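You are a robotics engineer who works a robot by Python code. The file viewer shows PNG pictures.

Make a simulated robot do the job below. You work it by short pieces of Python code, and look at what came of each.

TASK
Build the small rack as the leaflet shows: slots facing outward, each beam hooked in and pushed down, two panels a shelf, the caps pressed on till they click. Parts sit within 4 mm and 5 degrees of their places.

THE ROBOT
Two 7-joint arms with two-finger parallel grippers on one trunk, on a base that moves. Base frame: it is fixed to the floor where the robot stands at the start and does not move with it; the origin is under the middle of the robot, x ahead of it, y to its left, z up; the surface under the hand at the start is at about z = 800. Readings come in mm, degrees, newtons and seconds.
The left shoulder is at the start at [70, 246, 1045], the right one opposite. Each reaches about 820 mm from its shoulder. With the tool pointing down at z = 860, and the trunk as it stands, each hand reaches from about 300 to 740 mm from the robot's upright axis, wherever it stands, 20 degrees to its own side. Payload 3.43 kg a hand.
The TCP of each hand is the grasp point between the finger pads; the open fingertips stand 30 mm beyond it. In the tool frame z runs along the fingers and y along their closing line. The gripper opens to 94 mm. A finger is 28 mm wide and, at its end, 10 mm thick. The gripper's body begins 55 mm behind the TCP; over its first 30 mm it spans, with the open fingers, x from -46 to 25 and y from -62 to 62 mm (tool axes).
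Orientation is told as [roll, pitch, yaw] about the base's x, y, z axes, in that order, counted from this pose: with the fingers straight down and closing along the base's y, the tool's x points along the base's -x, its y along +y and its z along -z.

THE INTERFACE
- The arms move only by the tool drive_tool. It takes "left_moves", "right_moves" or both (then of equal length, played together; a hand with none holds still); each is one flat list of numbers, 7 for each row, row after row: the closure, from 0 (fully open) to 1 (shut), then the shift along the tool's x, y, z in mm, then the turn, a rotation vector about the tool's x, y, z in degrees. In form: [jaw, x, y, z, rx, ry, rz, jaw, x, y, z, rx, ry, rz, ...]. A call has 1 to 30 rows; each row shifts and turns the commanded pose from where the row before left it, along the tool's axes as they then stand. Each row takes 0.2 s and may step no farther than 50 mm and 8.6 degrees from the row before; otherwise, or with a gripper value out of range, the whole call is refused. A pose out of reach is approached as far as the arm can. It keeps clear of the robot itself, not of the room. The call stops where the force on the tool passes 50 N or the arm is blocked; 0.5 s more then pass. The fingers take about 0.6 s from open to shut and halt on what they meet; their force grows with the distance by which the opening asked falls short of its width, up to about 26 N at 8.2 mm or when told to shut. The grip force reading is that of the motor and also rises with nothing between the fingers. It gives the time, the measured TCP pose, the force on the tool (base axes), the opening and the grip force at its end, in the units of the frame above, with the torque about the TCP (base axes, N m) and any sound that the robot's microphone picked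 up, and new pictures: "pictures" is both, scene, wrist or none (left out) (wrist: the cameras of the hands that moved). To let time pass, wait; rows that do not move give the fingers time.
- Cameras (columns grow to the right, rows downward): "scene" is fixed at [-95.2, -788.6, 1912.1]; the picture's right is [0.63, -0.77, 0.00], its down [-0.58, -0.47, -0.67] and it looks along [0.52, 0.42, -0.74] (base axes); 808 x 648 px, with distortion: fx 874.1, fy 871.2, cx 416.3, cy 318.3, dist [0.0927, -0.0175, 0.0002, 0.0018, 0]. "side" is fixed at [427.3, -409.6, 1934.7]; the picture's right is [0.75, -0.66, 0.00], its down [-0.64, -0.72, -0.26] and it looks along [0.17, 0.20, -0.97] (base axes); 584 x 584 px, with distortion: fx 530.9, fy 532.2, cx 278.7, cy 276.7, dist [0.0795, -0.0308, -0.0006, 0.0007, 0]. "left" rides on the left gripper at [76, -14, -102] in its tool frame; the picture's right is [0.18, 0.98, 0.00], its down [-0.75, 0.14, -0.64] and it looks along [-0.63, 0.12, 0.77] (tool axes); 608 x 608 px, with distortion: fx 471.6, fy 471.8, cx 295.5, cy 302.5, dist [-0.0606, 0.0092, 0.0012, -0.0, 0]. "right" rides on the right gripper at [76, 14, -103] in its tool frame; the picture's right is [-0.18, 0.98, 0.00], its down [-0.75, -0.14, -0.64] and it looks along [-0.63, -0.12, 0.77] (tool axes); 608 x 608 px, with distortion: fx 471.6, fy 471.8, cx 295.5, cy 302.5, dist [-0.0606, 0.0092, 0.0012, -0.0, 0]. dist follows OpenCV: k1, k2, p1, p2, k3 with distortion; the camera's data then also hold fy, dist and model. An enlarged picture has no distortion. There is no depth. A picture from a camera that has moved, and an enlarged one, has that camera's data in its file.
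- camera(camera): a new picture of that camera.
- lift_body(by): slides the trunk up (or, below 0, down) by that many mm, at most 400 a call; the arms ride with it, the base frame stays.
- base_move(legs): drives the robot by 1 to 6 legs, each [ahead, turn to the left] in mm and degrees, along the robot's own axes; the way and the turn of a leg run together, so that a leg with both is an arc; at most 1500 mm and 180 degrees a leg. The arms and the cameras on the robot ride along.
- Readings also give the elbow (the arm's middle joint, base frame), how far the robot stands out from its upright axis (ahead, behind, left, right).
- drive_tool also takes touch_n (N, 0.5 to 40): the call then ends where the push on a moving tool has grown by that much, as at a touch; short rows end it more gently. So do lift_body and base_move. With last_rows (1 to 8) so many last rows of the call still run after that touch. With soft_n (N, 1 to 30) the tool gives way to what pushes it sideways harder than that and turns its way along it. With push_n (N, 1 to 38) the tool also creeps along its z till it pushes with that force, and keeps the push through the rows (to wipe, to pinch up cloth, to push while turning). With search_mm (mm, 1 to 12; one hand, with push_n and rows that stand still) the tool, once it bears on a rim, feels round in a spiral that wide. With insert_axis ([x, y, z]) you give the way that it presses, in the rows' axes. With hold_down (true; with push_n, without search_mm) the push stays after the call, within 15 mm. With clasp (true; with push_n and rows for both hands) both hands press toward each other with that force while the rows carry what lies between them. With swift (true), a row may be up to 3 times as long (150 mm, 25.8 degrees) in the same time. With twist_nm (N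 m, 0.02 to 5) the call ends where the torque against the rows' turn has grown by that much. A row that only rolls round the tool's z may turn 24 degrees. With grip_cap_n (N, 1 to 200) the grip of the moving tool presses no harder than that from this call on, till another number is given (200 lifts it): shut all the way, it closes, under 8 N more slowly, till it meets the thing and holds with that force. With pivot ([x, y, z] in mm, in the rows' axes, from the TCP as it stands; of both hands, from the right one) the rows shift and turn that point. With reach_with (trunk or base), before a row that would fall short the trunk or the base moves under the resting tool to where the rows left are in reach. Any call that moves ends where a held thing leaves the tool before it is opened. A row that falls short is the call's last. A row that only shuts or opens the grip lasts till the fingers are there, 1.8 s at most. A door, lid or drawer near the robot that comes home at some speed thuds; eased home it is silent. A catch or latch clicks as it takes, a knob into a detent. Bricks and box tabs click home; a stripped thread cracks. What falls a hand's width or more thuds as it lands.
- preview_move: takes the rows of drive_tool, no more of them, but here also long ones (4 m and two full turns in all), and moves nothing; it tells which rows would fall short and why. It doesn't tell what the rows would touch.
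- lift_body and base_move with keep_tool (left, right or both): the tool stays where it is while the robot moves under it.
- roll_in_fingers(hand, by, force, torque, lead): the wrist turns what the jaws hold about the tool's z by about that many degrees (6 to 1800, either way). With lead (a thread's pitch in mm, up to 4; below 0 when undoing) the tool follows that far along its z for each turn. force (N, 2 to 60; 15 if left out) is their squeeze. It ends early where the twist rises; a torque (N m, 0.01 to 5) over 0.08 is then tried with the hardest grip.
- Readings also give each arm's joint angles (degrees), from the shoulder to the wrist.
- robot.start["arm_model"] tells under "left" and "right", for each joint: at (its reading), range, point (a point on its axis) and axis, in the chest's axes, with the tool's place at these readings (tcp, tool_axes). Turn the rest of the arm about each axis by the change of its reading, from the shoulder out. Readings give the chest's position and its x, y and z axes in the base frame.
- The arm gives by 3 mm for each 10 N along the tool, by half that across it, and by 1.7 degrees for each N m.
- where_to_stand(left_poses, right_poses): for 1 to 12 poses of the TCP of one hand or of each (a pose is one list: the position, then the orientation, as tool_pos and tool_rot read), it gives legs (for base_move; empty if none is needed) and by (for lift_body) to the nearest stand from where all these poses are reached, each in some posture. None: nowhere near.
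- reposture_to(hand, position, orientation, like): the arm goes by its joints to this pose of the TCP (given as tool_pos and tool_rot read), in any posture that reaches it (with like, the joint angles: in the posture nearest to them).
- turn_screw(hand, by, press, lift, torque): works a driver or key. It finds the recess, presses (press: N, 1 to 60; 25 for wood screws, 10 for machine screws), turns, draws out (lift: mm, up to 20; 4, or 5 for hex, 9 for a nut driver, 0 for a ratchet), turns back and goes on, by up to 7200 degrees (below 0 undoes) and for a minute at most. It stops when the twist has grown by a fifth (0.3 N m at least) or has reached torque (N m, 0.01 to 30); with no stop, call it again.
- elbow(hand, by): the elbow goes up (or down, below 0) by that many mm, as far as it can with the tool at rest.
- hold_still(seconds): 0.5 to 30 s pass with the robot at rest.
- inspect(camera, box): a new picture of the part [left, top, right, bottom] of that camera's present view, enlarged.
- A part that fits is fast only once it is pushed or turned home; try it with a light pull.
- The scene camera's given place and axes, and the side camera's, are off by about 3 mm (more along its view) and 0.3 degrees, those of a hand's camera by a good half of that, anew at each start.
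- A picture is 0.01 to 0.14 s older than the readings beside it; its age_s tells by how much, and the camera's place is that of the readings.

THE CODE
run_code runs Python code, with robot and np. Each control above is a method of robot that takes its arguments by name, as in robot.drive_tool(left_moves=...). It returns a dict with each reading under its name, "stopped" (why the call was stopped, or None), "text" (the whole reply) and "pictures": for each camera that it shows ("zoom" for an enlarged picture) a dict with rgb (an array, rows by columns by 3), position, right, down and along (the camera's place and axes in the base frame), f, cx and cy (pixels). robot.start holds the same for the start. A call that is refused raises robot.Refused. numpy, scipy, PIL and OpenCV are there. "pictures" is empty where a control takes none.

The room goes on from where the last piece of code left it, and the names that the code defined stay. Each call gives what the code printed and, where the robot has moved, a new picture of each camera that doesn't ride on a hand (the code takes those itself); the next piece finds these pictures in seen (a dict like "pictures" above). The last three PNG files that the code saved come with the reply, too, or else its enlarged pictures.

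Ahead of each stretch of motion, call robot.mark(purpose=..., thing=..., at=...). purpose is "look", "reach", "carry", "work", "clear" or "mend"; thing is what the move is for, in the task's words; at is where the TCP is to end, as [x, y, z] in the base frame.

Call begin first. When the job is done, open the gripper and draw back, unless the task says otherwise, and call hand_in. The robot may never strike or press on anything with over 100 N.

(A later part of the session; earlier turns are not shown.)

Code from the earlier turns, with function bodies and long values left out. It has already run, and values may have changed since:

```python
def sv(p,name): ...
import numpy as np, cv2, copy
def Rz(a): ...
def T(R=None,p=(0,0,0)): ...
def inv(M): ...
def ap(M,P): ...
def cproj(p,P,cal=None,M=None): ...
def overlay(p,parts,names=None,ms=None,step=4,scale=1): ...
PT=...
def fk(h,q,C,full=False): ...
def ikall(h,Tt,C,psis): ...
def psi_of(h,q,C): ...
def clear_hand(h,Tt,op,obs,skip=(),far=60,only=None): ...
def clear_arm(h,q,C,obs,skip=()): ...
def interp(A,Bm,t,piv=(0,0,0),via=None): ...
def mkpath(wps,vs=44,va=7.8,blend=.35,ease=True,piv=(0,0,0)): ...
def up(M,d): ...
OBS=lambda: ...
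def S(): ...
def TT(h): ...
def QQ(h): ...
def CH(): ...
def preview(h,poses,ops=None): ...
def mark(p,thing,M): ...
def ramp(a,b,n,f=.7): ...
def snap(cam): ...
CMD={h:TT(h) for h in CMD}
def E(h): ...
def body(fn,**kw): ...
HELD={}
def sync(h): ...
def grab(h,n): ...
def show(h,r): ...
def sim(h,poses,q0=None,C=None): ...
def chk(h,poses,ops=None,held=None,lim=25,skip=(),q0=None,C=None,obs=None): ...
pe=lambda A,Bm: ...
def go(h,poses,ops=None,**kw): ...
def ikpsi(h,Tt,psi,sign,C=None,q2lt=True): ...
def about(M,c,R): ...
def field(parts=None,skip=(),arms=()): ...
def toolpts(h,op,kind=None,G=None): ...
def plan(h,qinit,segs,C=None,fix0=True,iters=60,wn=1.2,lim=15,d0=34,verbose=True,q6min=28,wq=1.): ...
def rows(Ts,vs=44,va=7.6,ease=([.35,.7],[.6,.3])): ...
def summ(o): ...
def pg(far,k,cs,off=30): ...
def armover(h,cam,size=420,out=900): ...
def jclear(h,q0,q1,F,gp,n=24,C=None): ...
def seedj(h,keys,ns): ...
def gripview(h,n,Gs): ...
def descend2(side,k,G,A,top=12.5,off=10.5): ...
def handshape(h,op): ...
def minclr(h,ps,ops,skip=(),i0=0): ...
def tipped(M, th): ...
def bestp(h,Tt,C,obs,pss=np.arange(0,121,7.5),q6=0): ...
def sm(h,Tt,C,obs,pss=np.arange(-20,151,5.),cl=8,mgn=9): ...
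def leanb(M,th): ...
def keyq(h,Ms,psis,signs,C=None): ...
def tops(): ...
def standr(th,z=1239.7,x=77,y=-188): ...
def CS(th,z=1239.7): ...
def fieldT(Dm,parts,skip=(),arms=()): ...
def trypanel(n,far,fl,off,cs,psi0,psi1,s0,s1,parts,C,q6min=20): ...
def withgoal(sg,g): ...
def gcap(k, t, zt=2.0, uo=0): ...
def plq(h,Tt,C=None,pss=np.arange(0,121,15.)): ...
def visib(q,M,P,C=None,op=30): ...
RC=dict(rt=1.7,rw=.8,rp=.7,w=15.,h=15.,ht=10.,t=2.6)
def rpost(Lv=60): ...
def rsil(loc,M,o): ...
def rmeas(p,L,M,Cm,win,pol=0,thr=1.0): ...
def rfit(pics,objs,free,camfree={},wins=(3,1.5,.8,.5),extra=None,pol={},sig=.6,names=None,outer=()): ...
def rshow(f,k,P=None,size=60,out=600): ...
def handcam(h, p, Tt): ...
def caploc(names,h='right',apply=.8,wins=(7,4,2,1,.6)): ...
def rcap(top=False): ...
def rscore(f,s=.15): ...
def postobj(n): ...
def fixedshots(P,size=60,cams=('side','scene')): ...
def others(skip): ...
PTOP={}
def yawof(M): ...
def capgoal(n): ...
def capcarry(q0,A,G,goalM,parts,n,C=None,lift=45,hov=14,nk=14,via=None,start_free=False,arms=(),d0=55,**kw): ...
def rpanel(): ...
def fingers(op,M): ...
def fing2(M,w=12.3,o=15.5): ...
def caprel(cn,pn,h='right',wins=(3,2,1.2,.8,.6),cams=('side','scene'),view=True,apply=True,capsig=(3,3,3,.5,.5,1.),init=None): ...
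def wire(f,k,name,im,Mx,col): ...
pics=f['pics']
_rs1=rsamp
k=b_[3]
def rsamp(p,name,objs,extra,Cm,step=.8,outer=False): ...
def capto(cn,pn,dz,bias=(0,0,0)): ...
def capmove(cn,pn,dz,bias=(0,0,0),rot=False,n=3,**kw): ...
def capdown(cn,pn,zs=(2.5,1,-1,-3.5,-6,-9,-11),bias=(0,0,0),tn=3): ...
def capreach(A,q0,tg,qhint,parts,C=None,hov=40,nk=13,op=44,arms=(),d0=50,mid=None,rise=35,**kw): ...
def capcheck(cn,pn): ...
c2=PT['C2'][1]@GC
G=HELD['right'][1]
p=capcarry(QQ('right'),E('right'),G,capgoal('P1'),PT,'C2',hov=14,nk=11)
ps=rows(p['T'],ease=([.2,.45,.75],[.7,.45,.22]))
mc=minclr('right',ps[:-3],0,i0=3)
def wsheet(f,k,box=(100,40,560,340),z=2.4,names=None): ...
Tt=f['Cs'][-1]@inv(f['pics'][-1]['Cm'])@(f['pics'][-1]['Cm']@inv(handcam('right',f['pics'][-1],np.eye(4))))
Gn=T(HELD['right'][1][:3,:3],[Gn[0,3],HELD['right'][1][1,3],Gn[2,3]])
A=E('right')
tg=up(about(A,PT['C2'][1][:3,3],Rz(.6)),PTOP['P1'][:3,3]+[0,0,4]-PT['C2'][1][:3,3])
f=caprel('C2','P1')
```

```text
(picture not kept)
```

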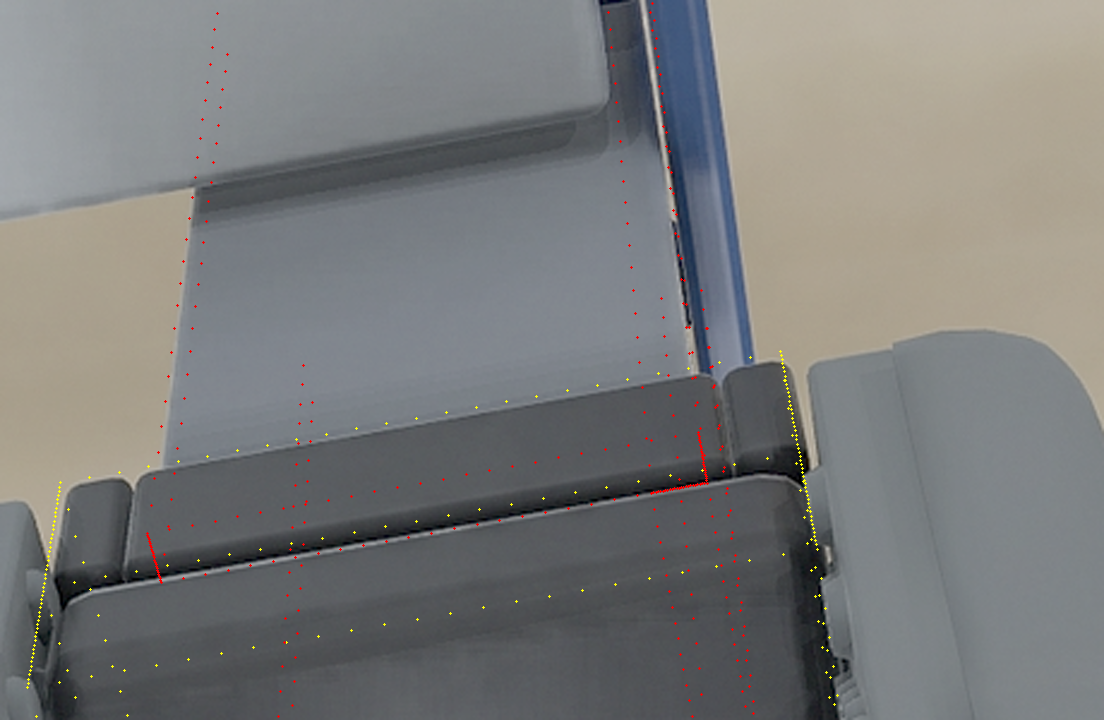

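```python
z0=TT('right')[:3,3].copy();P0=PT['C2'][1].copy()
mark('work','press the cap onto the near right post',capto('C2','P1',-9))
r=capdown('C2','P1',bias=(.2,.15,0))
dz=TT('right')[:3,3]-z0;print('moved',dz)
f=caprel('C2','P1',init=up(P0,[-1.2,.7,dz[2]]))
```

```text
t 373.2 right stop: stopped in row 7 (right hand): the force on the tool changed by as much as was asked; the commanded pose now lies on the row's line, as far along as the tool got pos [ 577.1 -235.2 1150.6] F [-0.2 -0.4 -0.9] M [-0.05 -0.09  0.02] op 30.0 grip 25.9 q [123.  56.  69. 114.  74. 109.  37.] psi 77
   >> heard: snap
   >> stopped in row 7 (right hand): the force on the tool changed by as much as was asked; the commanded pose now lies on the row's line, as far along as the tool got
   err [ 0.5  2.5 -2.9] [-1.09 -1.2   0.76]
moved [ -0.8   1.4 -14.4]
C2/scene:169/0.03 P1/scene:68/0.13 C2/right:116/0.04 P1/right:23/0.05 A5/right:47/0.08
cap-post [  0.4    0.15 -10.08] rot [ 0.12  0.7  -0.14] sd [0.52 0.42 0.75] {'C2': '[ 0.5  0.2  1.  -0.4  0.2  0.4]', 'P1': '[ 0.4  0.1  0.  -0.  -0.   0. ]', 'A5': '[-0.8  0.   0.   0.   0.   0. ]', 'right': '[-0.6 -0.6 -2.1 -0.2 -0.  -0.2]', 'scene': '[-0.  -0.1 -0.1  0.   0.   0. ]'}
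at 373 s; pictures: scene, side, a.png, z.png
```

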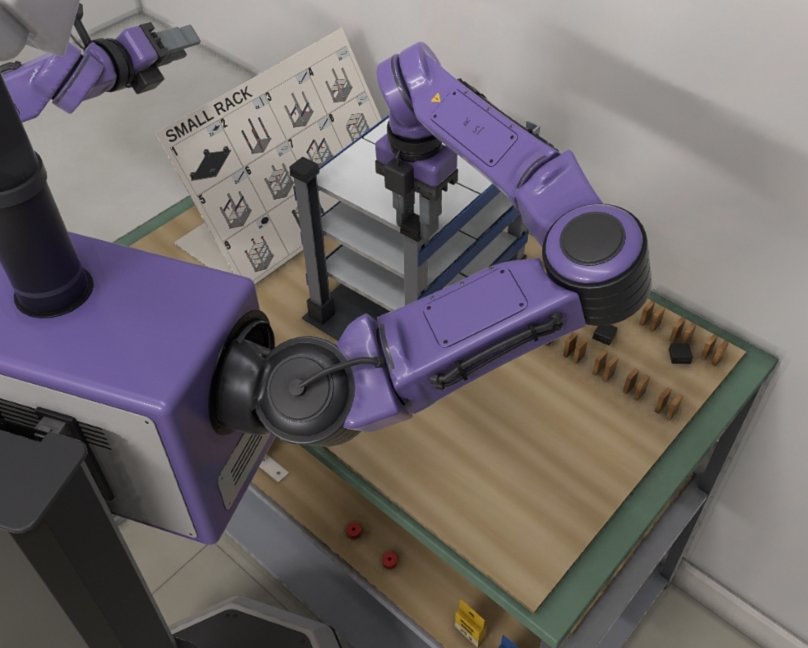

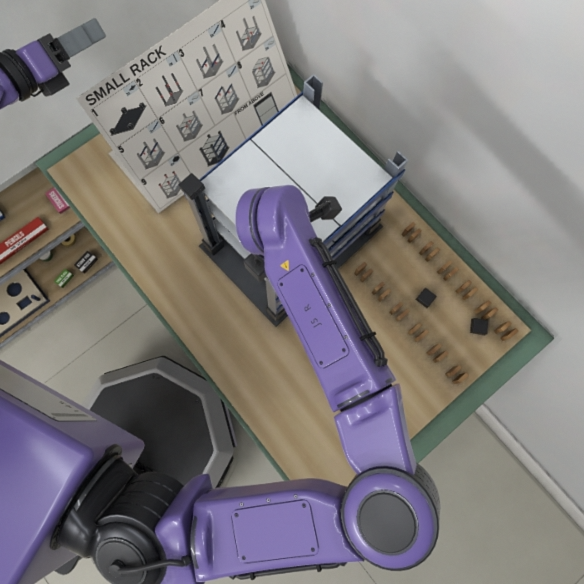

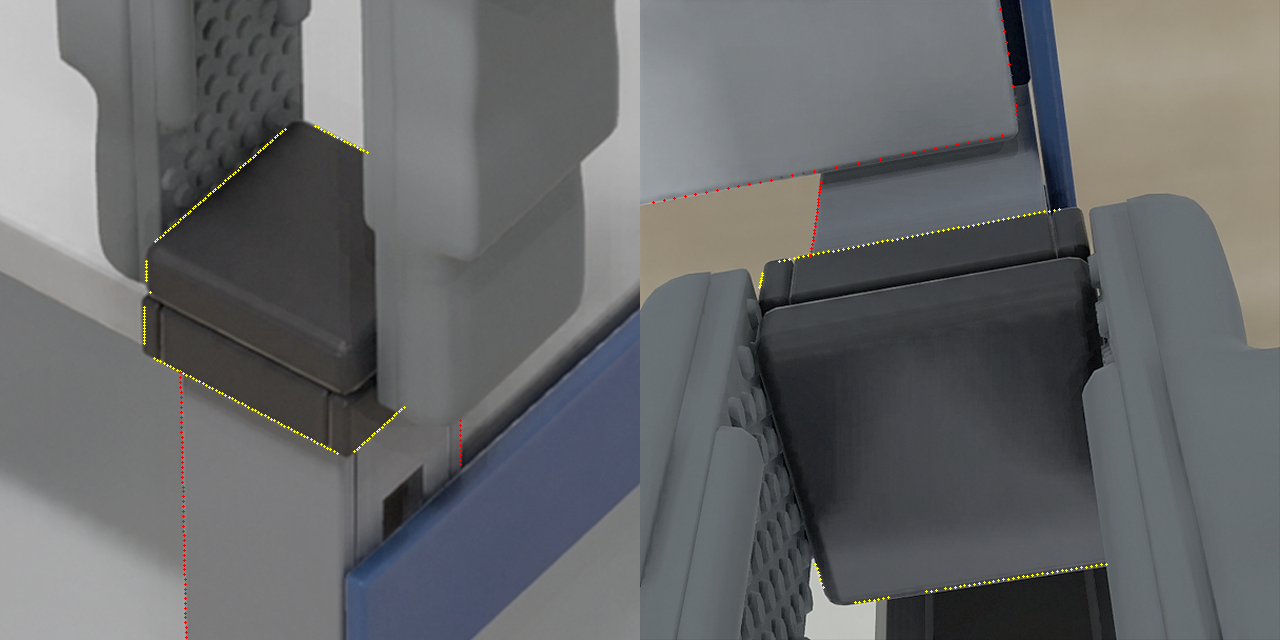

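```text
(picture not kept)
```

```python
A=E('right');z0=TT('right')[2,3]
r=go('right',[up(A,-z) for z in (2,4,6,8,10)],0,touch_n=12);print(TT('right')[2,3]-z0)
HELD.pop('right',None)
ob_={k:v for k,v in OBS().items()}
for th in (36,40,44,48):
    C=CS(th,1242);s='%d:'%th
    for n,opts in (('C3',(0,15)),('P2',(0,15)),('C4',(12,18,24)),('P3',(12,18,24))):
        for t in opts:
            M=PT[n][1] if n[0]=='C' else capgoal(n);r_=ikall('right',M@gcap(0,t,4),C,np.arange(0,121,5.))
            if r_ is None: s+=' %s/%d -'%(n,t);continue
            Q,mg,El=r_;ok=[(5*i) for i in range(25) for k in range(4) if Q[i,k,5]>15 and mg[i,k]>12 and Q[i,k,0]>0]
            s+=' %s/%d q4=%d %s'%(n,t,Q[0,0,3],(min(ok),max(ok),len(ok)) if ok else '-')
    print(s)
```

```text
t 374.6 right stop: stopped in row 5 (right hand): the force on the tool changed by as much as was asked; the commanded pose now lies on the row's line, as far along as the tool got pos [ 576.3 -236.2 1151.6] F [ 0.7  0.  -0.5] M [ 0.01 -0.15  0.03] op 30.0 grip 26.4 q [124.  56.  69. 114.  74. 109.  37.] psi 77
   >> stopped in row 5 (right hand): the force on the tool changed by as much as was asked; the commanded pose now lies on the row's line, as far along as the tool got
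   err [-0.7  1.2  7.2] [-0.6  -1.42  0.35]
1.0
36: C3/0 q4=48 (15, 95, 17) C3/15 q4=69 (20, 80, 13) P2/0 q4=48 (5, 120, 24) P2/15 q4=72 (10, 120, 23) C4/12 - C4/18 q4=18 (30, 90, 13) C4/24 q4=28 (40, 80, 9) P3/12 q4=30 (0, 120, 25) P3/18 q4=45 (0, 120, 25) P3/24 q4=56 (0, 120, 25)
40: C3/0 q4=52 (15, 85, 15) C3/15 q4=72 (20, 65, 10) P2/0 q4=55 (5, 120, 24) P2/15 q4=76 (10, 115, 22) C4/12 - C4/18 q4=24 (30, 80, 11) C4/24 q4=31 (40, 70, 7) P3/12 q4=43 (0, 120, 25) P3/18 q4=54 (0, 120, 25) P3/24 q4=63 (0, 120, 25)
44: C3/0 q4=55 (15, 75, 13) C3/15 q4=74 (20, 105, 17) P2/0 q4=60 (5, 120, 24) P2/15 q4=80 (10, 110, 18) C4/12 - C4/18 q4=27 (30, 65, 8) C4/24 q4=33 (40, 55, 4) P3/12 q4=52 (5, 120, 24) P3/18 q4=61 (5, 120, 24) P3/24 q4=69 (0, 120, 25)
48: C3/0 q4=57 (15, 60, 10) C3/15 q4=75 (20, 120, 19) P2/0 q4=65 (5, 115, 23) P2/15 q4=84 (10, 105, 5) C4/12 - C4/18 q4=27 (30, 50, 5) C4/24 q4=32 (70, 75, 2) P3/12 q4=59 (5, 120, 24) P3/18 q4=68 (5, 120, 24) P3/24 q4=75 (0, 120, 25)
at 375 s; pictures: scene, side
```

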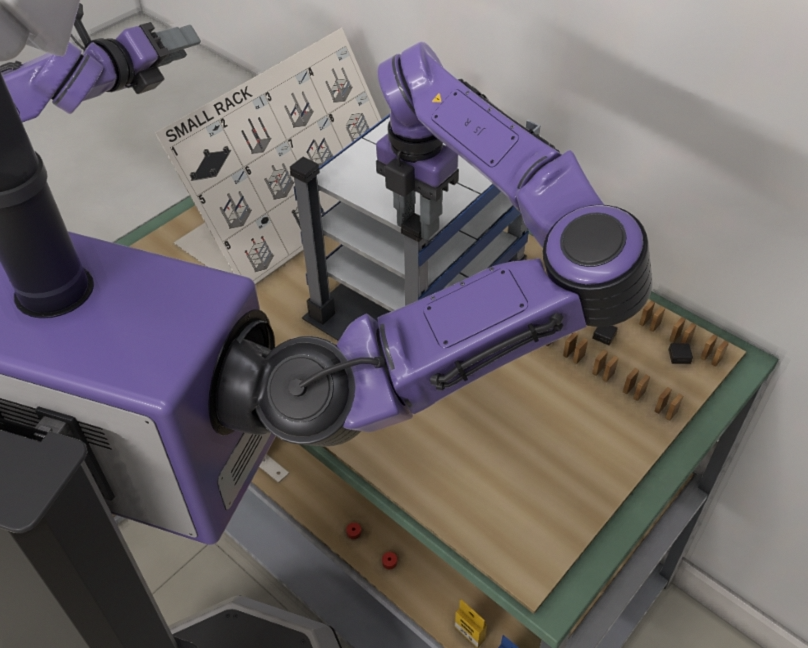

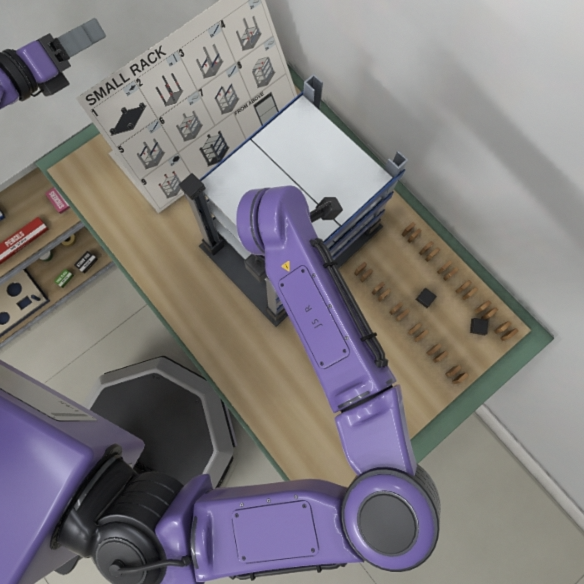

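```python
for th,z in ((40,1242),(40,1170),(36,1170)):
    C=CS(th,z);print('==',th,z)
    for n,t in (('C3',0),('C4',12),('C4',20),('P2',0),('P3',12),('P3',20)):
        M=(PT[n][1] if n[0]=='C' else up(capgoal(n),15))@gcap(0,t,4);print(n,t,end='');plq('right',M,C,np.arange(30,106,15.))
        if n[0]=='P':
            o=[]
            for psi in (30,45,60,75,90,105):
                q=ikpsi('right',M,psi,1,C) if ikall('right',M,C,np.array([0.])) is not None else None
                if q is not None:v=visib(q,M,capgoal(n)[:3,3]+[0,0,15],C);o.append((psi,v['scene'],v['side'],int(clear_arm('right',q,C,ob_)[0][0])))
            print('      ',o)
```

```text
== 40 1242
C3 0    30:[99,63,20,52,126,57,-18] 45:[90,69,41,52,108,63,-14] 60:[72,73,72,52,90,70,-13] 75:[47,73,109,52,73,77,-14] 90:[29,69,140,52,57,85,-17]
C4 12   out
C4 20    30:[66,72,51,28,153,58,-86] 45:[54,74,77,28,136,60,-82] 60:[40,74,105,28,118,62,-80] 75:[28,72,131,28,101,65,-78]
P2 0    30:[136,36,5,54,121,95,-8] 45:[134,43,20,54,105,100,-5] 60:[-51,130,-143,54,88,107,-4] 60:[129,50,37,54,88,107,-4] 75:[-60,125,-123,54,70,115,-6] 75:[120,55,57,54,70,115,-6] 90:[108,57,80,54,51,125,-10] 105:[95,57,104,54,30,135,-17]
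       [(30, (-12, 8), (-43, 8), 89), (45, (-33, 8), (-30, 8), 89), (60, (-30, 8), (-19, 8), 89), (75, (-31, 8), (-18, 8), 89), (90, (-23, 8), (-19, 8), 89), (105, (-30, 8), (-21, 8), 89)]
P3 12    30:[122,19,23,42,117,88,12] 45:[119,24,38,42,100,93,14] 60:[114,28,54,42,83,99,14] 75:[108,31,71,42,66,105,12] 90:[102,32,88,42,48,112,9] 105:[95,31,105,42,30,119,4]
       [(30, (-35, 5), (-9, 0), 147), (45, (-30, 5), (-17, 0), 146), (60, (-36, 5), (-24, 0), 130), (75, (-27, 5), (-30, 0), 109), (90, (-28, 5), (-32, 0), 87), (105, (-31, 5), (-31, 0), 66)]
P3 20    30:[129,21,21,57,114,75,25] 45:[125,28,36,57,97,81,27] 60:[-61,147,-128,57,79,89,27] 60:[119,33,52,57,79,89,27] 75:[111,37,69,57,62,97,25] 90:[102,38,88,57,45,106,20] 105:[92,37,107,57,27,115,13]
       [(30, (-51, 4), (-4, 0), 152), (45, (-47, 4), (-14, 0), 152), (60, (-36, 4), (-21, 0), 147), (75, (-14, 4), (-23, 0), 121), (90, (-14, 4), (-21, 0), 90), (105, (-25, 4), (-16, 0), 58)]
== 40 1170
C3 0    30:[125,62,-1,62,126,61,-17] 45:[123,70,13,62,107,67,-13] 60:[110,78,38,62,89,75,-12] 75:[66,82,94,62,72,84,-13] 90:[26,77,146,62,55,93,-17]
C4 12    30:[106,73,13,38,140,65,-76] 45:[98,78,36,38,123,68,-73] 60:[75,81,72,38,105,72,-70] 75:[43,80,118,38,88,77,-70]
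C4 20    30:[123,76,-3,45,152,56,-81] 45:[119,82,15,45,133,59,-75] 60:[71,87,76,45,114,63,-71]
P2 0    30:[137,33,7,43,116,110,-17] 45:[135,39,21,43,100,114,-15] 60:[-49,136,-142,43,83,120,-15] 60:[131,44,38,43,83,120,-15] 75:[-55,132,-124,43,65,127,-17] 75:[125,48,56,43,65,127,-17] 90:[-63,129,-104,43,45,136,-22] 90:[117,51,76,43,45,136,-22] 105:[107,51,97,43,23,146,-30]
       [(30, (2, 8), (-28, 8), 89), (45, (-22, 8), (-31, 8), 89), (60, (-38, 8), (-31, 8), 89), (75, (-39, 8), (-29, 8), 89), (90, (-45, 8), (-28, 8), 89), (105, (-35, 8), (-29, 8), 80)]
P3 12    30:[120,15,25,26,112,105,0] 45:[118,18,40,26,96,108,0] 60:[115,20,55,26,79,112,0] 75:[112,22,71,26,62,116,-1] 90:[108,23,87,26,45,121,-3] 105:[104,22,103,26,27,125,-7]
       [(30, (-13, 5), (-6, 0), 92), (45, (-23, 5), (-11, 0), 82), (60, (-33, 5), (-15, 0), 70), (75, (-38, 5), (-17, 0), 59), (90, (-35, 5), (-18, 0), 49), (105, (-28, 5), (-17, 0), 40)]
P3 20    30:[131,19,22,48,113,86,16] 45:[128,24,37,48,96,92,18] 60:[123,29,53,48,79,99,17] 75:[116,32,70,48,62,106,15] 90:[109,33,87,48,44,114,11] 105:[101,32,105,48,25,122,5]
       [(30, (-28, 4), (1, 0), 128), (45, (-45, 4), (-6, 0), 114), (60, (-41, 4), (-11, 0), 96), (75, (-32, 4), (-13, 0), 72), (90, (-34, 4), (-12, 0), 47), (105, (-39, 4), (-11, 0), 22)]
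== 36 1170
C3 0    30:[117,57,7,59,126,63,-17] 45:[112,65,24,59,107,69,-13] 60:[100,71,48,59,90,76,-12] 75:[76,74,84,59,73,84,-13] 90:[48,73,123,59,56,93,-17]
C4 12    30:[98,67,22,34,140,66,-76] 45:[91,71,42,34,123,69,-72] 60:[79,74,69,34,105,73,-70] 75:[62,74,99,34,88,77,-70] 90:[47,72,128,34,72,82,-71]
C4 20    30:[110,71,10,43,151,57,-79] 45:[103,76,31,43,133,59,-74] 60:[81,80,66,43,114,63,-70] 75:[45,80,115,43,97,68,-68]
P2 0    30:[128,29,14,34,113,115,-21] 45:[126,33,29,34,97,119,-20] 60:[-57,143,-135,34,80,123,-20] 60:[123,37,45,34,80,123,-20] 75:[-62,141,-117,34,63,129,-22] 75:[118,39,63,34,63,129,-22] 90:[112,41,81,34,44,136,-25] 105:[106,41,99,34,23,144,-31]
       [(30, (2, 8), (-30, 8), 89), (45, (-15, 8), (-34, 8), 89), (60, (-24, 8), (-35, 8), 89), (75, (-35, 8), (-34, 8), 89), (90, (-40, 8), (-34, 8), 88), (105, (-34, 8), (-36, 8), 72)]
P3 12   out
       []
P3 20    30:[125,12,27,37,112,91,12] 45:[122,17,41,37,95,95,13] 60:[118,20,57,37,79,100,13] 75:[113,22,73,37,61,106,11] 90:[107,23,89,37,44,112,7] 105:[102,22,105,37,26,119,3]
       [(30, (-18, 4), (6, 0), 115), (45, (-30, 4), (0, 0), 100), (60, (-41, 4), (-4, 0), 82), (75, (-36, 4), (-5, 0), 64), (90, (-36, 4), (-7, 0), 46), (105, (-38, 4), (-7, 0), 29)]
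at 375 s; pictures: none, as the robot has not moved
```

```python
b=snap('left');sv(overlay(b,PT),'a.png')
for n in ('P2','P3'):print(n,cproj(b,PTOP[n][:3,3]),np.linalg.norm(PTOP[n][:3,3]-b['position']))
print(np.round(b['position']),np.round(b['along'],2));print(np.round(E('left'),2))
for th in (30,36,40):
    eq=[CH()@inv(CS(t,1242))@E('left') for t in np.linspace(20.4,th,8)];qs,m=sim('left',eq);print(th,m,np.round(qs[-1]),clear_arm('left',qs[-1],CS(th,1242),OBS())[0])
```

```text
P2 [[492.8 432.3]] 649.589372777677
P3 [[429.8 324.9]] 501.8500644180786
[ 481.  283. 1278.] [ 0.7 -0.5 -0.5]
[[   0.1    0.2    1.   578. ]
 [   0.7   -0.7    0.1  230.1]
 [   0.7    0.7   -0.2 1207.5]
 [   0.     0.     0.     1. ]]
30 (23.3, 'q3@0') [ 66.  48. 119. 110.  15.  52.  82.] (150.5, 'leaf')
36 (23.3, 'q3@0') [ 69.  38. 116. 104.  17.  50.  79.] (150.5, 'leaf')
40 (23.3, 'q3@0') [ 71.  31. 115.  99.  19.  48.  77.] (150.5, 'leaf')
at 375 s; pictures: a.png
```

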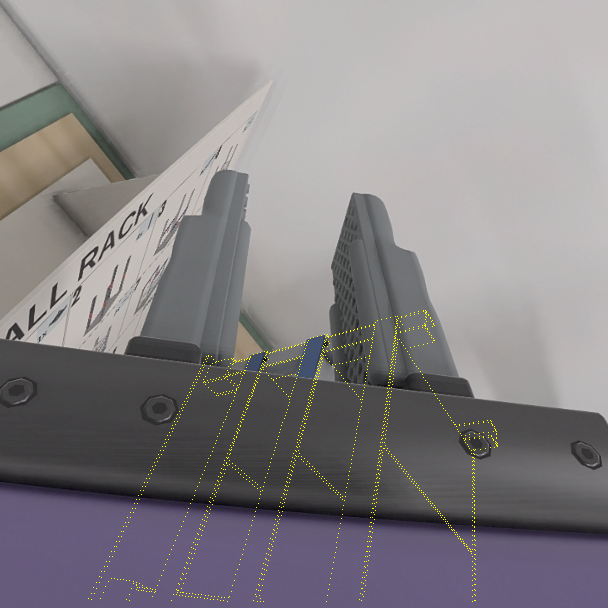

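```python
A=PT['C2'][1]@Gn;CMD['right']=T(TT('right')[:3,:3],A[:3,3]);A=E('right')
GC=gcap(0,0,zt=4.);c3=PT['C3'][1]@GC;C40=CS(40,1242)
wait=up(c3,[-40,0,150])
F=field(PT);gp=toolpts('right',44)
sg=[dict(n=1,goal=up(A,35),start=A,F=F,g=gp,free=False),dict(n=9,goal=wait,F=F,g=gp,via=[up(A,[40,-60,50]),up(A,[120,-140,0])])]
p=plan('right',seedc('right',QQ('right'),sg),sg,d0=50);p['T'][0]=A;pshow(p,2)
ps=[A]+rows(p['T'],ease=([.25,.5,.8],[.6,.3]));chk('right',ps,44,lim=40);preview('right',ps,44)
qs,m=sim('right',ps);eq=[CH()@inv(CS(t,1242))@wait for t in np.linspace(20.4,40,10)];q2_,m=sim('right',eq,qs[-1]);print(m,np.round(q2_[-1]),psi_of('right',q2_[-1],CH()))
print(min(clear_arm('right',q,CS(t,1242),OBS())[0] for q,t in zip(q2_,np.linspace(20.4,40,10))))
ps3=rows([wait,up(c3,75),up(c3,40),c3]);q3_,m=sim('right',ps3,q2_[-1],C40);print(m,np.round(q3_[-1]),psi_of('right',q3_[-1],C40))
pp_=capcarry(q3_[-1],c3,GC,capgoal('P2'),PT,'C3',C=C40,nk=10)
GC4=gcap(0,22,zt=3.5);c4=PT['C4'][1]@GC4
pr_=capreach(capgoal('P2')@GC,pp_['Q'][-1],c4,[45,75,95,30,125,61,-80],PT,C=C40,mid=[850,-400,1120],nk=11)
qg=sim('right',[up(c4,20),c4],pr_['Q'][-1],C40)[0][-1];print(np.round(qg),psi_of('right',qg,C40))
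pp4=capcarry(qg,c4,GC4,capgoal('P3'),PT,'C4',C=C40,nk=15)
```

```text
plan cost 10 it 5 clr 31 arm 50 marg (30.1, 'q4@0') null 0 len 8.8 q [124.  56.  69. 114.  74. 109.  37.] [101.  55.  61.  63.  79.  90. -10.]
[ 576. -236. 1187.] [ 0. -0. -1.] [1. 0. 0.] [127.  55.  70. 112.  75. 114.  34.] [99. 50.]
[ 619. -261. 1196.] [ 0.  0. -1.] [1.  0.1 0. ] [128.  56.  67. 104.  74. 115.  24.] [36. 50.]
[ 676. -303. 1157.] [-0.  0. -1.] [ 1.   0.1 -0. ] [124.  58.  63.  95.  73. 110.  13.] [37. 50.]
[ 730. -351. 1096.] [-0.  0. -1.] [ 1.   0.1 -0. ] [116.  58.  61.  84.  74. 103.   4.] [55. 50.]
[ 773. -402. 1030.] [-0.  0. -1.] [ 1.   0.1 -0. ] [107.  56.  60.  70.  77.  94.  -5.] [82. 50.]
rows 13 margin (30.0, 'q4@0') maxstep 7 min|q6| 89
  hand-C2 6.8@0; hand-P1 9.0@0; hand-A5 25.3@0; hand-B2 25.8@0
  q first [123.6  56.   68.7 114.   73.6 108.9  37.4] last [101.1  54.8  60.5  62.7  79.1  89.5 -10.2] psi [77, 77, 77, 78, 78, 78, 78, 77, 75, 74, 72, 70, 69]
preview: every row is in reach
(51.8, 'q2@9') [115.  95.  58.  81.  58. 100. -12.] 86.61389491967529
(145.6, 'wall')
(50.4, 'q4@5') [ 86.  71.  49.  52. 102.  65. -14.] 49.438211990145604
plan cost 13 it 5 clr 35 arm 50 marg (39.5, 'q1@8') null 3 len 10.2 q [ 86.  71.  49.  52. 102.  65. -14.] [122.  54.  55.  53.  71. 116.  -7.]
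    psi [49, 65, 75, 81, 81, 76, 74]
plan cost 23 it 20 clr 30 arm 50 marg (22.2, 'q5@13') null 12 len 10.5 q [122.  54.  55.  53.  71. 116.  -7.] [ 90.  81.  39.  41. 142.  55. -80.]
    psi [74, 77, 86, 89, 86, 77, 62]
[ 70.  73.  43.  30. 162.  56. -89.] 25.34580216896464
plan cost 38 it 22 clr 26 arm 50 marg (2.0, 'q5@0') null 10 len 16.2 q [ 70.  73.  43.  30. 162.  56. -89.] [117.  36.  60.  59.  70.  92.  28.]
    psi [25, 55, 75, 88, 92, 88, 80, 72, 67]
at 375 s; pictures: scene, side
```

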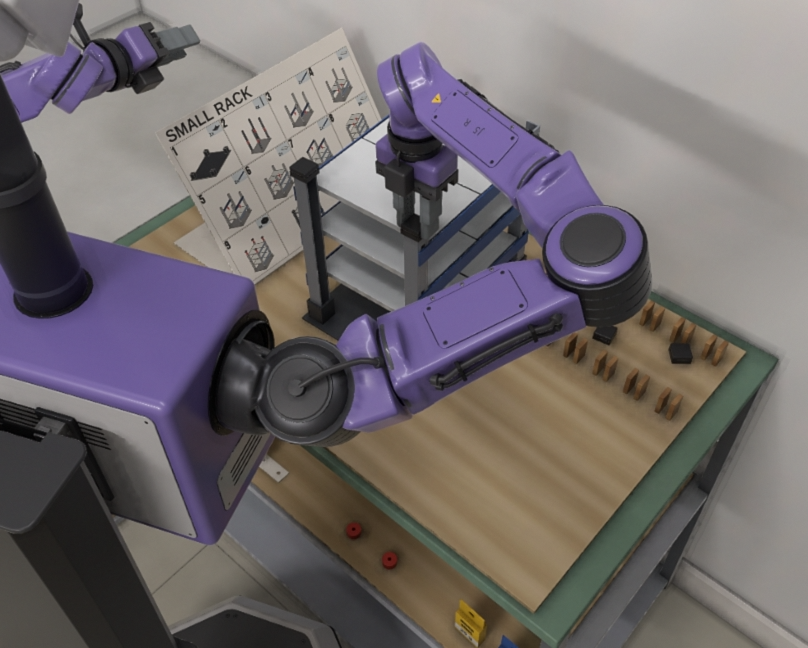

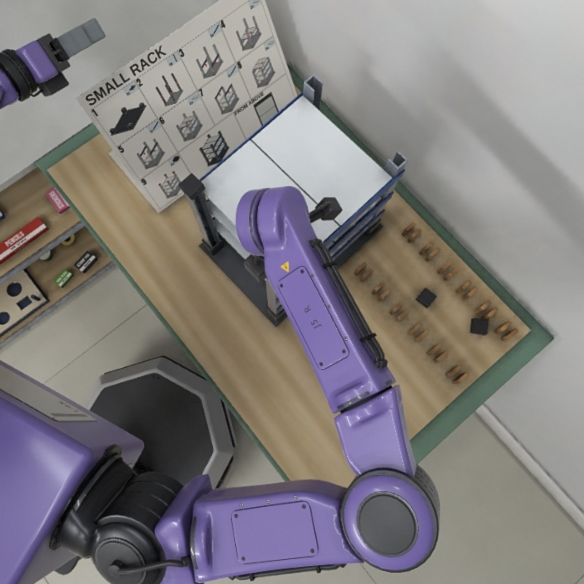

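```python
def chain(th,z,t,verbose=False):
    C=CS(th,z);eq=[CH()@inv(CS(a,b))@wait for a,b in list(zip(np.linspace(20.4,th,8),[1242]*8))+list(zip([th]*4,np.linspace(1242,z,4)))]
    q=sim('right',eq,qs[-1])[0][-1];G4=gcap(0,t,zt=3.5);c4=PT['C4'][1]@G4;g2=capgoal('P2')@GC;g3=capgoal('P3')@G4
    for M in (c3,g2,c4,up(g3,50)):
        if ikall('right',M,C,np.array([0.])) is None:return None
    o=[]
    for W in ([wait,up(c3,75),c3],[c3,up(c3,60),up(c3,[0,40,250]),up(g2,[0,-30,60]),g2],[g2,up(g2,50),up(interp(g2,c4,.4),[0,0,100]),up(c4,100),up(c4,40)],[up(c4,40),c4],[c4,up(c4,80),up(interp(c4,g3,.3),[0,0,200]),up(interp(c4,g3,.7),[0,0,150]),up(g3,50),g3]):
        ps_=rows(W);q_,m=sim('right',ps_,q,C);o.append((round(m[0]),m[1][:2],round(psi_of('right',q_[-1],C)),int(np.abs(q_[-1]-q).max())));q=q_[-1]
        if len(o)==4:q4_=np.round(q)
    return o,q4_,np.round(q)
for th in (32,36,40):
    for z in (1242,1200,1160):
        for t in (14,22):
            print(th,z,t,chain(th,z,t))
```

```text
32 1242 14 None
32 1242 22 ([(41, 'q4', 56, 32), (35, 'q4', 68, 42), (32, 'q4', 52, 65), (15, 'q4', 45, 17), (25, 'q4', 69, 107)], array([ 63.,  59.,  67.,  17., 139.,  63., -85.]), array([107.,  20.,  68.,  43.,  68.,  91.,  23.]))
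32 1200 14 None
32 1200 22 ([(48, 'q4', 60, 29), (24, 'q4', 68, 45), (18, 'q4', 59, 58), (34, 'q4', 51, 10), (28, 'q4', 70, 92)], array([ 77.,  70.,  61.,  36., 129.,  59., -75.]), array([109.,  18.,  69.,  38.,  67.,  97.,  17.]))
32 1160 14 None
32 1160 22 None
36 1242 14 None
36 1242 22 ([(46, 'q4', 53, 34), (44, 'q4', 72, 44), (27, 'q5', 45, 71), (13, 'q5', 34, 16), (18, 'q5', 71, 112)], array([ 67.,  67.,  54.,  26., 151.,  58., -86.]), array([109.,  30.,  67.,  53.,  66.,  92.,  27.]))
36 1200 14 None
36 1200 22 ([(53, 'q4', 59, 32), (37, 'q4', 74, 47), (35, 'q4', 57, 60), (28, 'q5', 45, 16), (33, 'q5', 74, 98)], array([ 84.,  76.,  49.,  39., 136.,  56., -77.]), array([111.,  28.,  71.,  49.,  63.,  98.,  21.]))
36 1160 14 None
36 1160 22 ([(51, 'q1', 66, 33), (24, 'q4', 75, 48), (19, 'q4', 69, 61), (43, 'q5', 56, 15), (32, 'q4', 76, 85)], array([ 98.,  81.,  47.,  46., 121.,  60., -71.]), array([113.,  25.,  74.,  43.,  59., 104.,  15.]))
40 1242 14 None
40 1242 22 ([(50, 'q4', 49, 44), (41, 'q1', 77, 49), (15, 'q5', 35, 80), (0, 'q5', 24, 26), (7, 'q5', 77, 117)], array([ 70.,  72.,  41.,  30., 163.,  56., -90.]), array([109.,  39.,  72.,  61.,  58.,  95.,  28.]))
40 1200 14 ([(53, 'q2', 59, 39), (34, 'q6', 81, 51), (35, 'q6', 54, 59), (32, 'q4', 40, 17), (34, 'q4', 78, 87)], array([ 83.,  76.,  45.,  34., 132.,  64., -76.]), array([110.,  31.,  73.,  43.,  62., 108.,  12.]))
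40 1200 22 ([(53, 'q2', 59, 39), (34, 'q6', 81, 51), (35, 'q6', 59, 62), (17, 'q5', 37, 29), (27, 'q5', 77, 104)], array([ 97.,  80.,  28.,  41., 147.,  55., -81.]), array([112.,  37.,  72.,  57.,  58., 100.,  24.]))
40 1160 14 None
40 1160 22 ([(49, 'q6', 67, 38), (25, 'q6', 85, 52), (26, 'q6', 78, 60), (46, 'q4', 60, 22), (42, 'q1', 85, 87)], array([116.,  89.,  31.,  48., 117.,  61., -71.]), array([111.,  35.,  81.,  52.,  50., 109.,  16.]))
at 375 s; pictures: none, as the robot has not moved
```

```python
print(chain(38,1195,18))
wait2=wait
mark('reach','cap for the far right post',c3)
r=go('right',ps,44)
ims=capcheck('C2','P1');sv(np.hstack(ims),'b.png')
ql=QQ('left');mn=min(min(clear_hand('left',fk('left',ql,CS(th,z)),30,OBS())[0][0],clear_arm('left',ql,CS(th,z),OBS())[0][0]) for th,z in ((21,1242),(27,1242),(33,1242),(39,1242),(39,1190)));print(mn)
if mn>40 and not r['stopped']:
    r=body('base_move',legs=[[0,17.7]],keep_tool='right');show('right',r)
    if not r['stopped']:
        r=body('lift_body',by=-47);show('right',r)
```

```text
([(53, 'q1', 60, 35), (35, 'q6', 78, 49), (36, 'q6', 57, 57), (32, 'q5', 44, 17), (37, 'q4', 76, 91)], array([ 86.,  77.,  46.,  38., 132.,  60., -75.]), array([111.,  29.,  72.,  45.,  62., 104.,  16.]))
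t 378.1 right stop: None pos [ 791.8 -428.   996.2] F [-0.7 -0.2  0.1] M [-0.03 -0.01  0.01] op 43.7 grip 0.0 q [102.  54.  59.  62.  80.  89. -10.] psi 68
   err [0.4 0.1 0.1] [ 0.06  0.31 -0.27]
C2 C2/side:236/0.04 P1/side:45/0.07 C2/scene:261/0.03 P1/scene:82/0.12 cap-post [-0.42 -0.48 -9.43] tilt [0.3 0. ] yaw -0.07 in rack [-140.2 -100.6  307.4]
60.0
base_move stop: None [77.7, -192.4, 37.8] [79.9, -188.6, 1242.4] t 381.4
t 381.4 right stop: None pos [ 790.2 -430.8  995.1] F [ 0.1  0.2 -0.9] M [0.03 0.01 0.01] op 43.7 grip 0.0 q [116.  91.  55.  80.  61.  97. -11.] psi 84
lift_body stop: None [77.7, -192.4, 37.7] [79.3, -187.1, 1195.9] t 382.7
t 382.7 right stop: None pos [ 790.1 -429.   949.5] F [-0.4 -0.2 -0.4] M [-0.01 -0.02 -0.02] op 43.7 grip 0.1 q [117.  91.  54.  80.  61.  97. -11.] psi 84
at 383 s; pictures: scene, side, b.png
```

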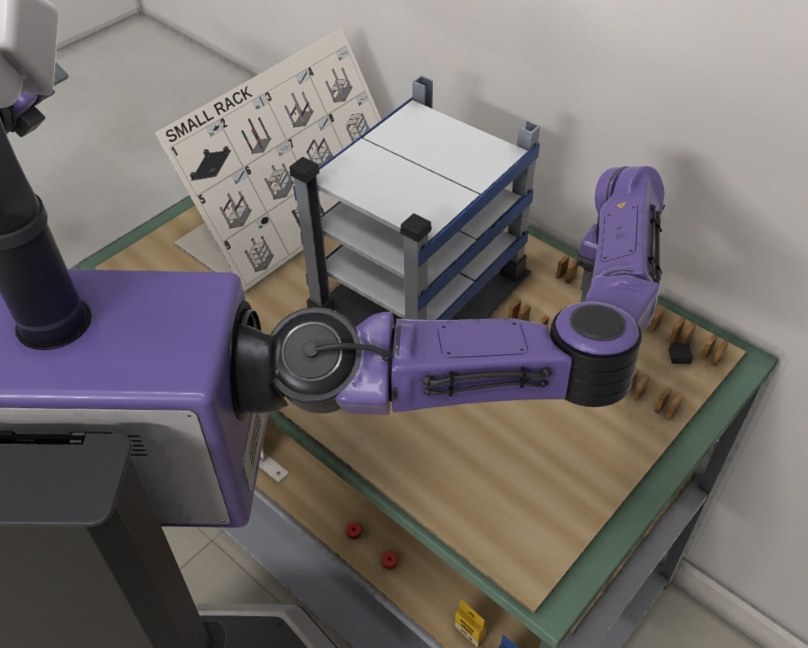

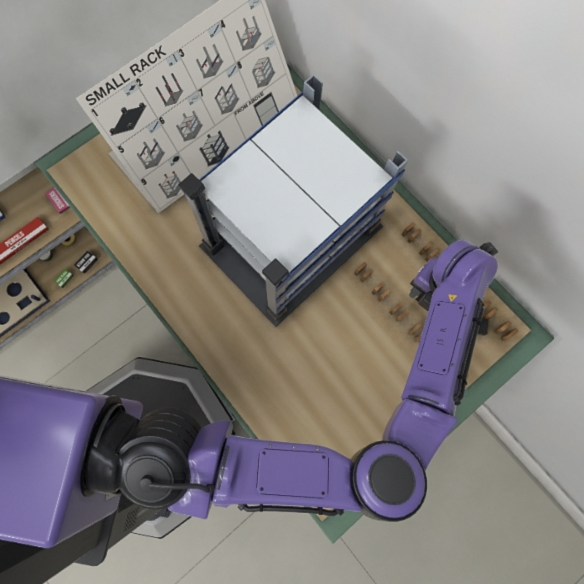

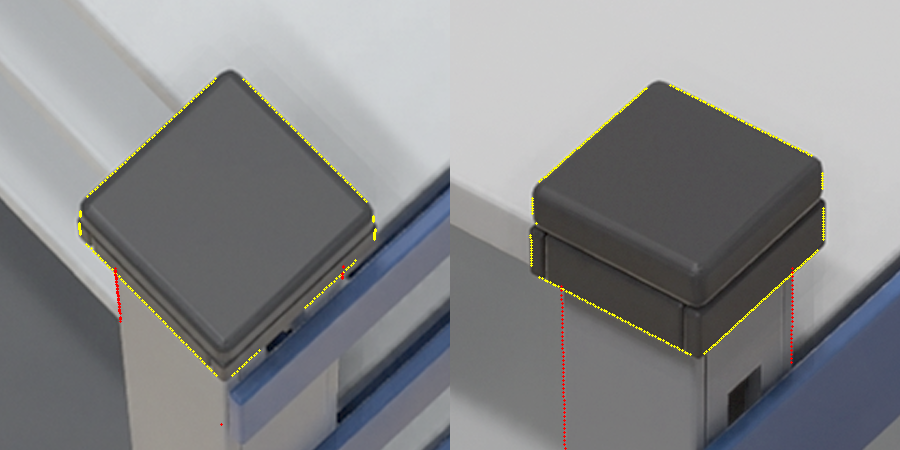

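```python
ps=mkpath([E('right'),up(c3,[-6,0,62]),up(c3,38)],vs=30,ease=([.35,.7],[.6,.3]));chk('right',ps,44,lim=30)
r=go('right',ps,44)
f=caploc(['C3'],apply=1.,wins=(7,5,3,2,1.2,.8));c3=PT['C3'][1]@GC;print(pe(E('right'),c3));sv(snap('right'),'b.png')
```

```text
rows 5 margin (53.8, 'q1@0') maxstep 9 min|q6| 79
  hand-C3 26.1@4
  q first [116.2  89.6  53.   78.2  63.7  95.1 -10.8] last [102.8  76.4  49.2  61.7  84.6  79.1 -12.3] psi [82, 77, 70, 66, 64]
t 384.2 right stop: None pos [ 834.4 -428.2  881.7] F [-0.3 -0.2  0.2] M [0.04 0.01 0.03] op 43.7 grip 0.1 q [103.  76.  49.  61.  86.  79. -12.] psi 64
   err [ 3.  -0.1 -2.4] [ 0.    0.   -0.07]
C3/right:259/0.03 seen-tracked [-0.74 -2.4  -0.48] [-0.06 -0.01 -0.03] seen-read [-2.6 -2.4  1. ] {'C3': '[0.   0.01 0.   0.   0.   0.46]'}
[ 0.37 -2.44 36.65] [-0.06 -0.01 -0.51]
at 384 s; pictures: scene, side, a.png, z.png, b.png
```

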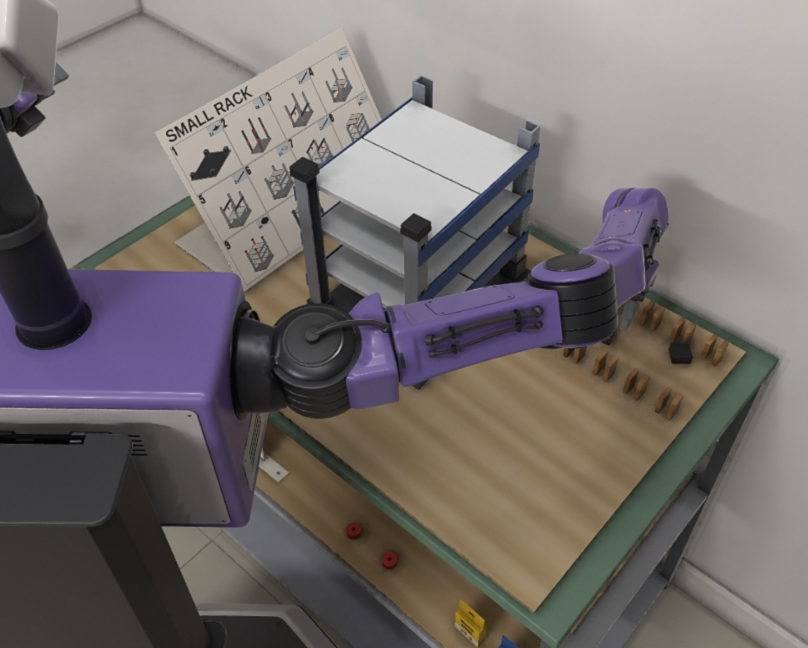

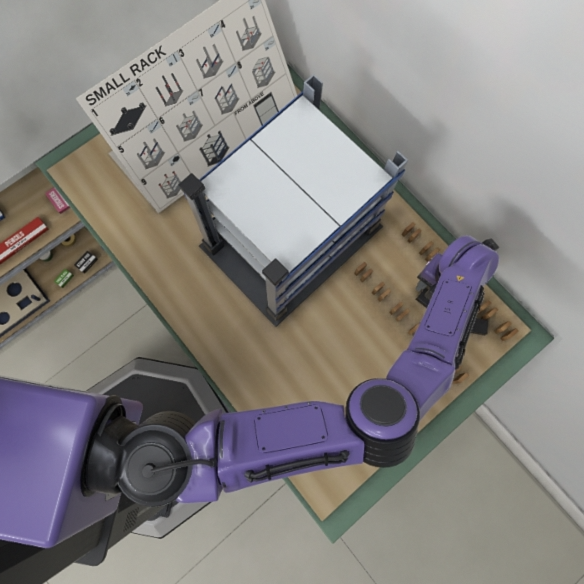

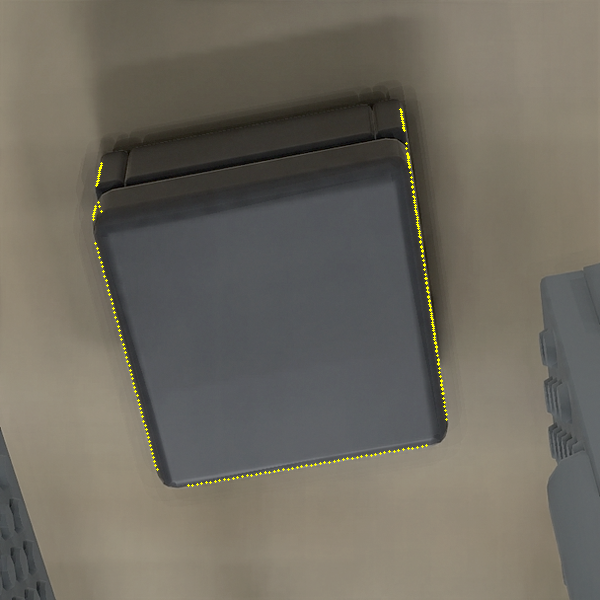

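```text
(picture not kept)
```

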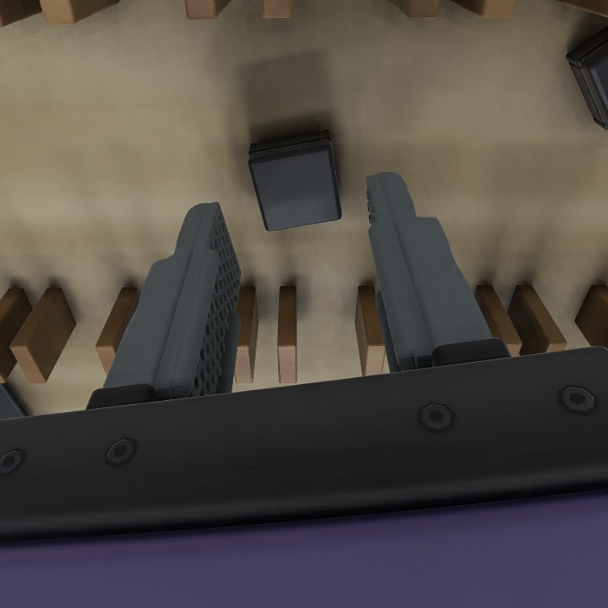

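```python
c3b=c3@T(None,[0,1.0,0])
ps=mkpath([E('right'),up(c3b,18),c3b],vs=15,blend=.3,ease=([.6],[.6,.3]))
r=go('right',ps,ramp(44,41,len(ps),1))
f=caploc(['C3'],apply=1.,wins=(4,3,2,1.2,.8));print(pe(E('right'),c3b))
```

```text
t 385.3 right stop: None pos [ 833.1 -426.7  846.7] F [0.1 0.6 0.1] M [ 0.02 -0.02  0.02] op 41.4 grip 0.1 q [ 95.  73.  49.  58.  93.  72. -13.] psi 58
   err [1.6 2.4 0.6] [0.   0.   0.07]
C3/right:259/0.05 seen-tracked [-1.38 -0.02  1.42] [0.05 0.03 0.  ] seen-read [-3.  -2.4  0.8] {'C3': '[ 0.01  0.   -0.    0.    0.   -0.  ]'}
[-1.38 -0.02  1.42] [0.05 0.03 0.  ]
at 385 s; pictures: scene, side, a.png, z.png
```

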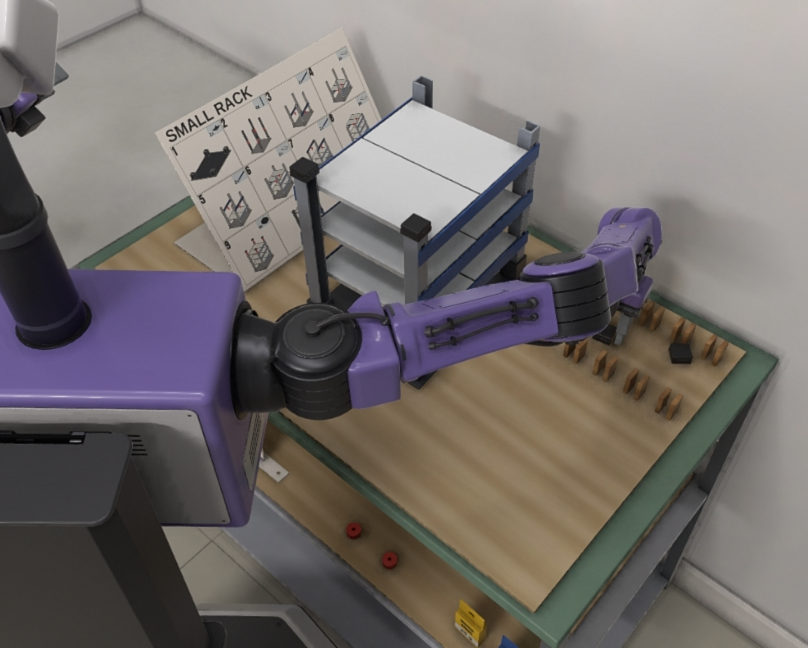

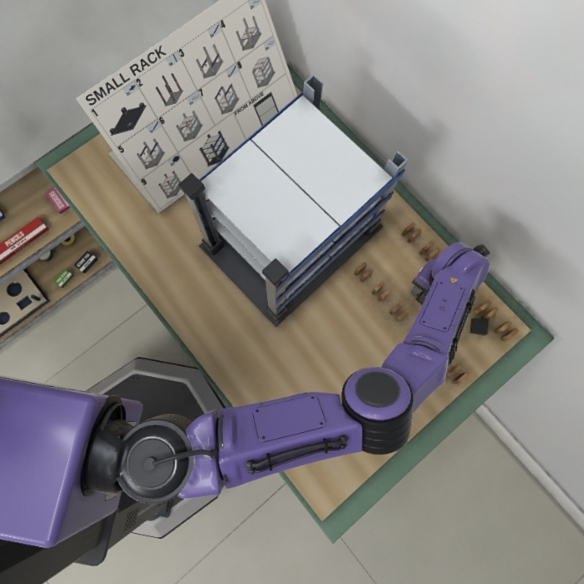

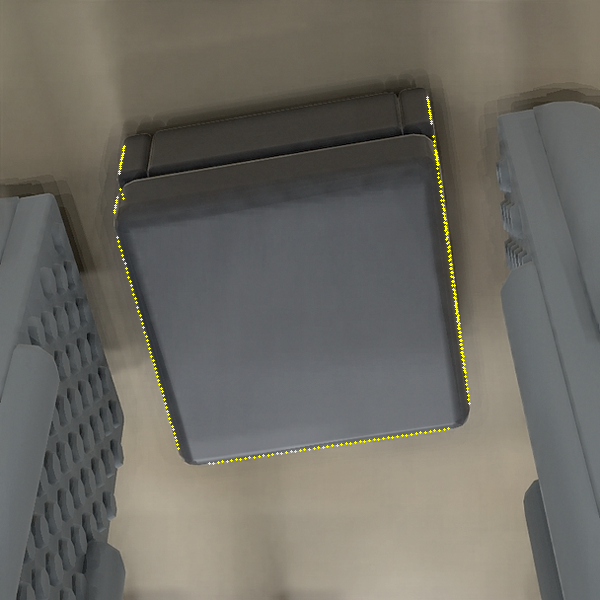

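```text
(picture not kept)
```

```python
r=go('right',[E('right')],0)
Gm=inv(PT['C3'][1])@CMD['right'];print(np.round(Gm[:3,3],2));Gm=T(GC[:3,:3],[Gm[0,3],-1.0,Gm[2,3]]);PT['C3']=('cap',CMD['right']@inv(Gm));grab('right','C3')
_rs3=rsamp
def rsamp(p,name,objs,extra,Cm,step=.8,outer=False):
    if p.get('solo') and name[0]=='P':
        L=_rs1(p,name,objs,extra,Cm,step*.7,outer)
        if L is None:return None
        M=objs[name][1];dh=ap(inv(M),Cm[:3,3]);sx=np.sign(dh[0]);far=L[:,0]*sx>9.5
        keep=((L[:,5]==1)&(L[:,0]*sx>10.8)&(np.abs(L[:,1])>10.8)&(L[:,2]>-36))|((L[:,5]==0)&(L[:,2]>-2)&far&p['solo']==1)
        return L[keep] if keep.any() else None
    return _rs3(p,name,objs,extra,Cm,step,outer)
p0=dict(pics[1]);p0['solo']=1;ex={k_:v for k_,v in PT.items() if k_ not in('C1','P4','A5','C3')}
Mtrue=T(Rz(3.7),PTOP['P4'][:3,3]+[1.9,5.15,13]);G1=p0['hold'][1]
p0['Cm']=k['Cs'][1]
for w_ in (15.0,15.1,15.2,15.3):
  for solo in (1,):
    RC.update(w=w_,ww=w_);p0['solo']=solo
    g=rfit([p0],{'C1':(rcap(),Mtrue),'P4':(rpost(),PTOP['P4']),'A5':(rpanel(),PT['A5'][1])},{'C1':[3,3,3,.3,.3,1],'A5':[.8,.8,.3,0,0,.1]},{'right':[3,3,3,.3,.3,.5]},wins=(1.2,.8,.6),extra=ex,pol={'C1':1},sig=.15,outer=['C1'])
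    print(w_,g['st'],np.round(g['ob']['C1'][1][:3,3]-PTOP['P4'][:3,3],2),np.round(g['d'][('c','right')],2))
RC.update(w=15.1,ww=15.1)
sv(rshow(g,0,None,75,700),'a.png')
```

```text
t 385.9 right stop: None pos [ 833.  -426.9  846.6] F [-0.2 -0.7  0.4] M [ 0.   -0.02  0.01] op 29.9 grip 25.8 q [ 95.  72.  49.  57.  93.  72. -13.] psi 58
   err [ 2.9  2.2 -0.9] [-0.05 -0.03  0.07]
[-1.4 -0.8 35.4]
15.0 C1/right:123/0.01 P4/right:114/0.02 A5/right:40/0.16 [ 2.6  5.4 12.3] [ 0.2 -2.6 -1.5 -0.1  0.1 -2.1]
15.1 C1/right:124/0.01 P4/right:114/0.02 A5/right:40/0.16 [ 2.2  5.5 11.7] [ 0.2 -2.6 -1.5 -0.1  0.1 -2.1]
15.2 C1/right:126/0.01 P4/right:114/0.02 A5/right:41/0.14 [ 1.8  5.5 11. ] [ 0.2 -2.6 -1.5 -0.1  0.1 -2.1]
15.3 C1/right:128/0.01 P4/right:114/0.02 A5/right:41/0.14 [ 1.3  5.5 10.3] [ 0.1 -2.7 -1.5 -0.   0.1 -2.1]
at 386 s; pictures: scene, side, a.png
```

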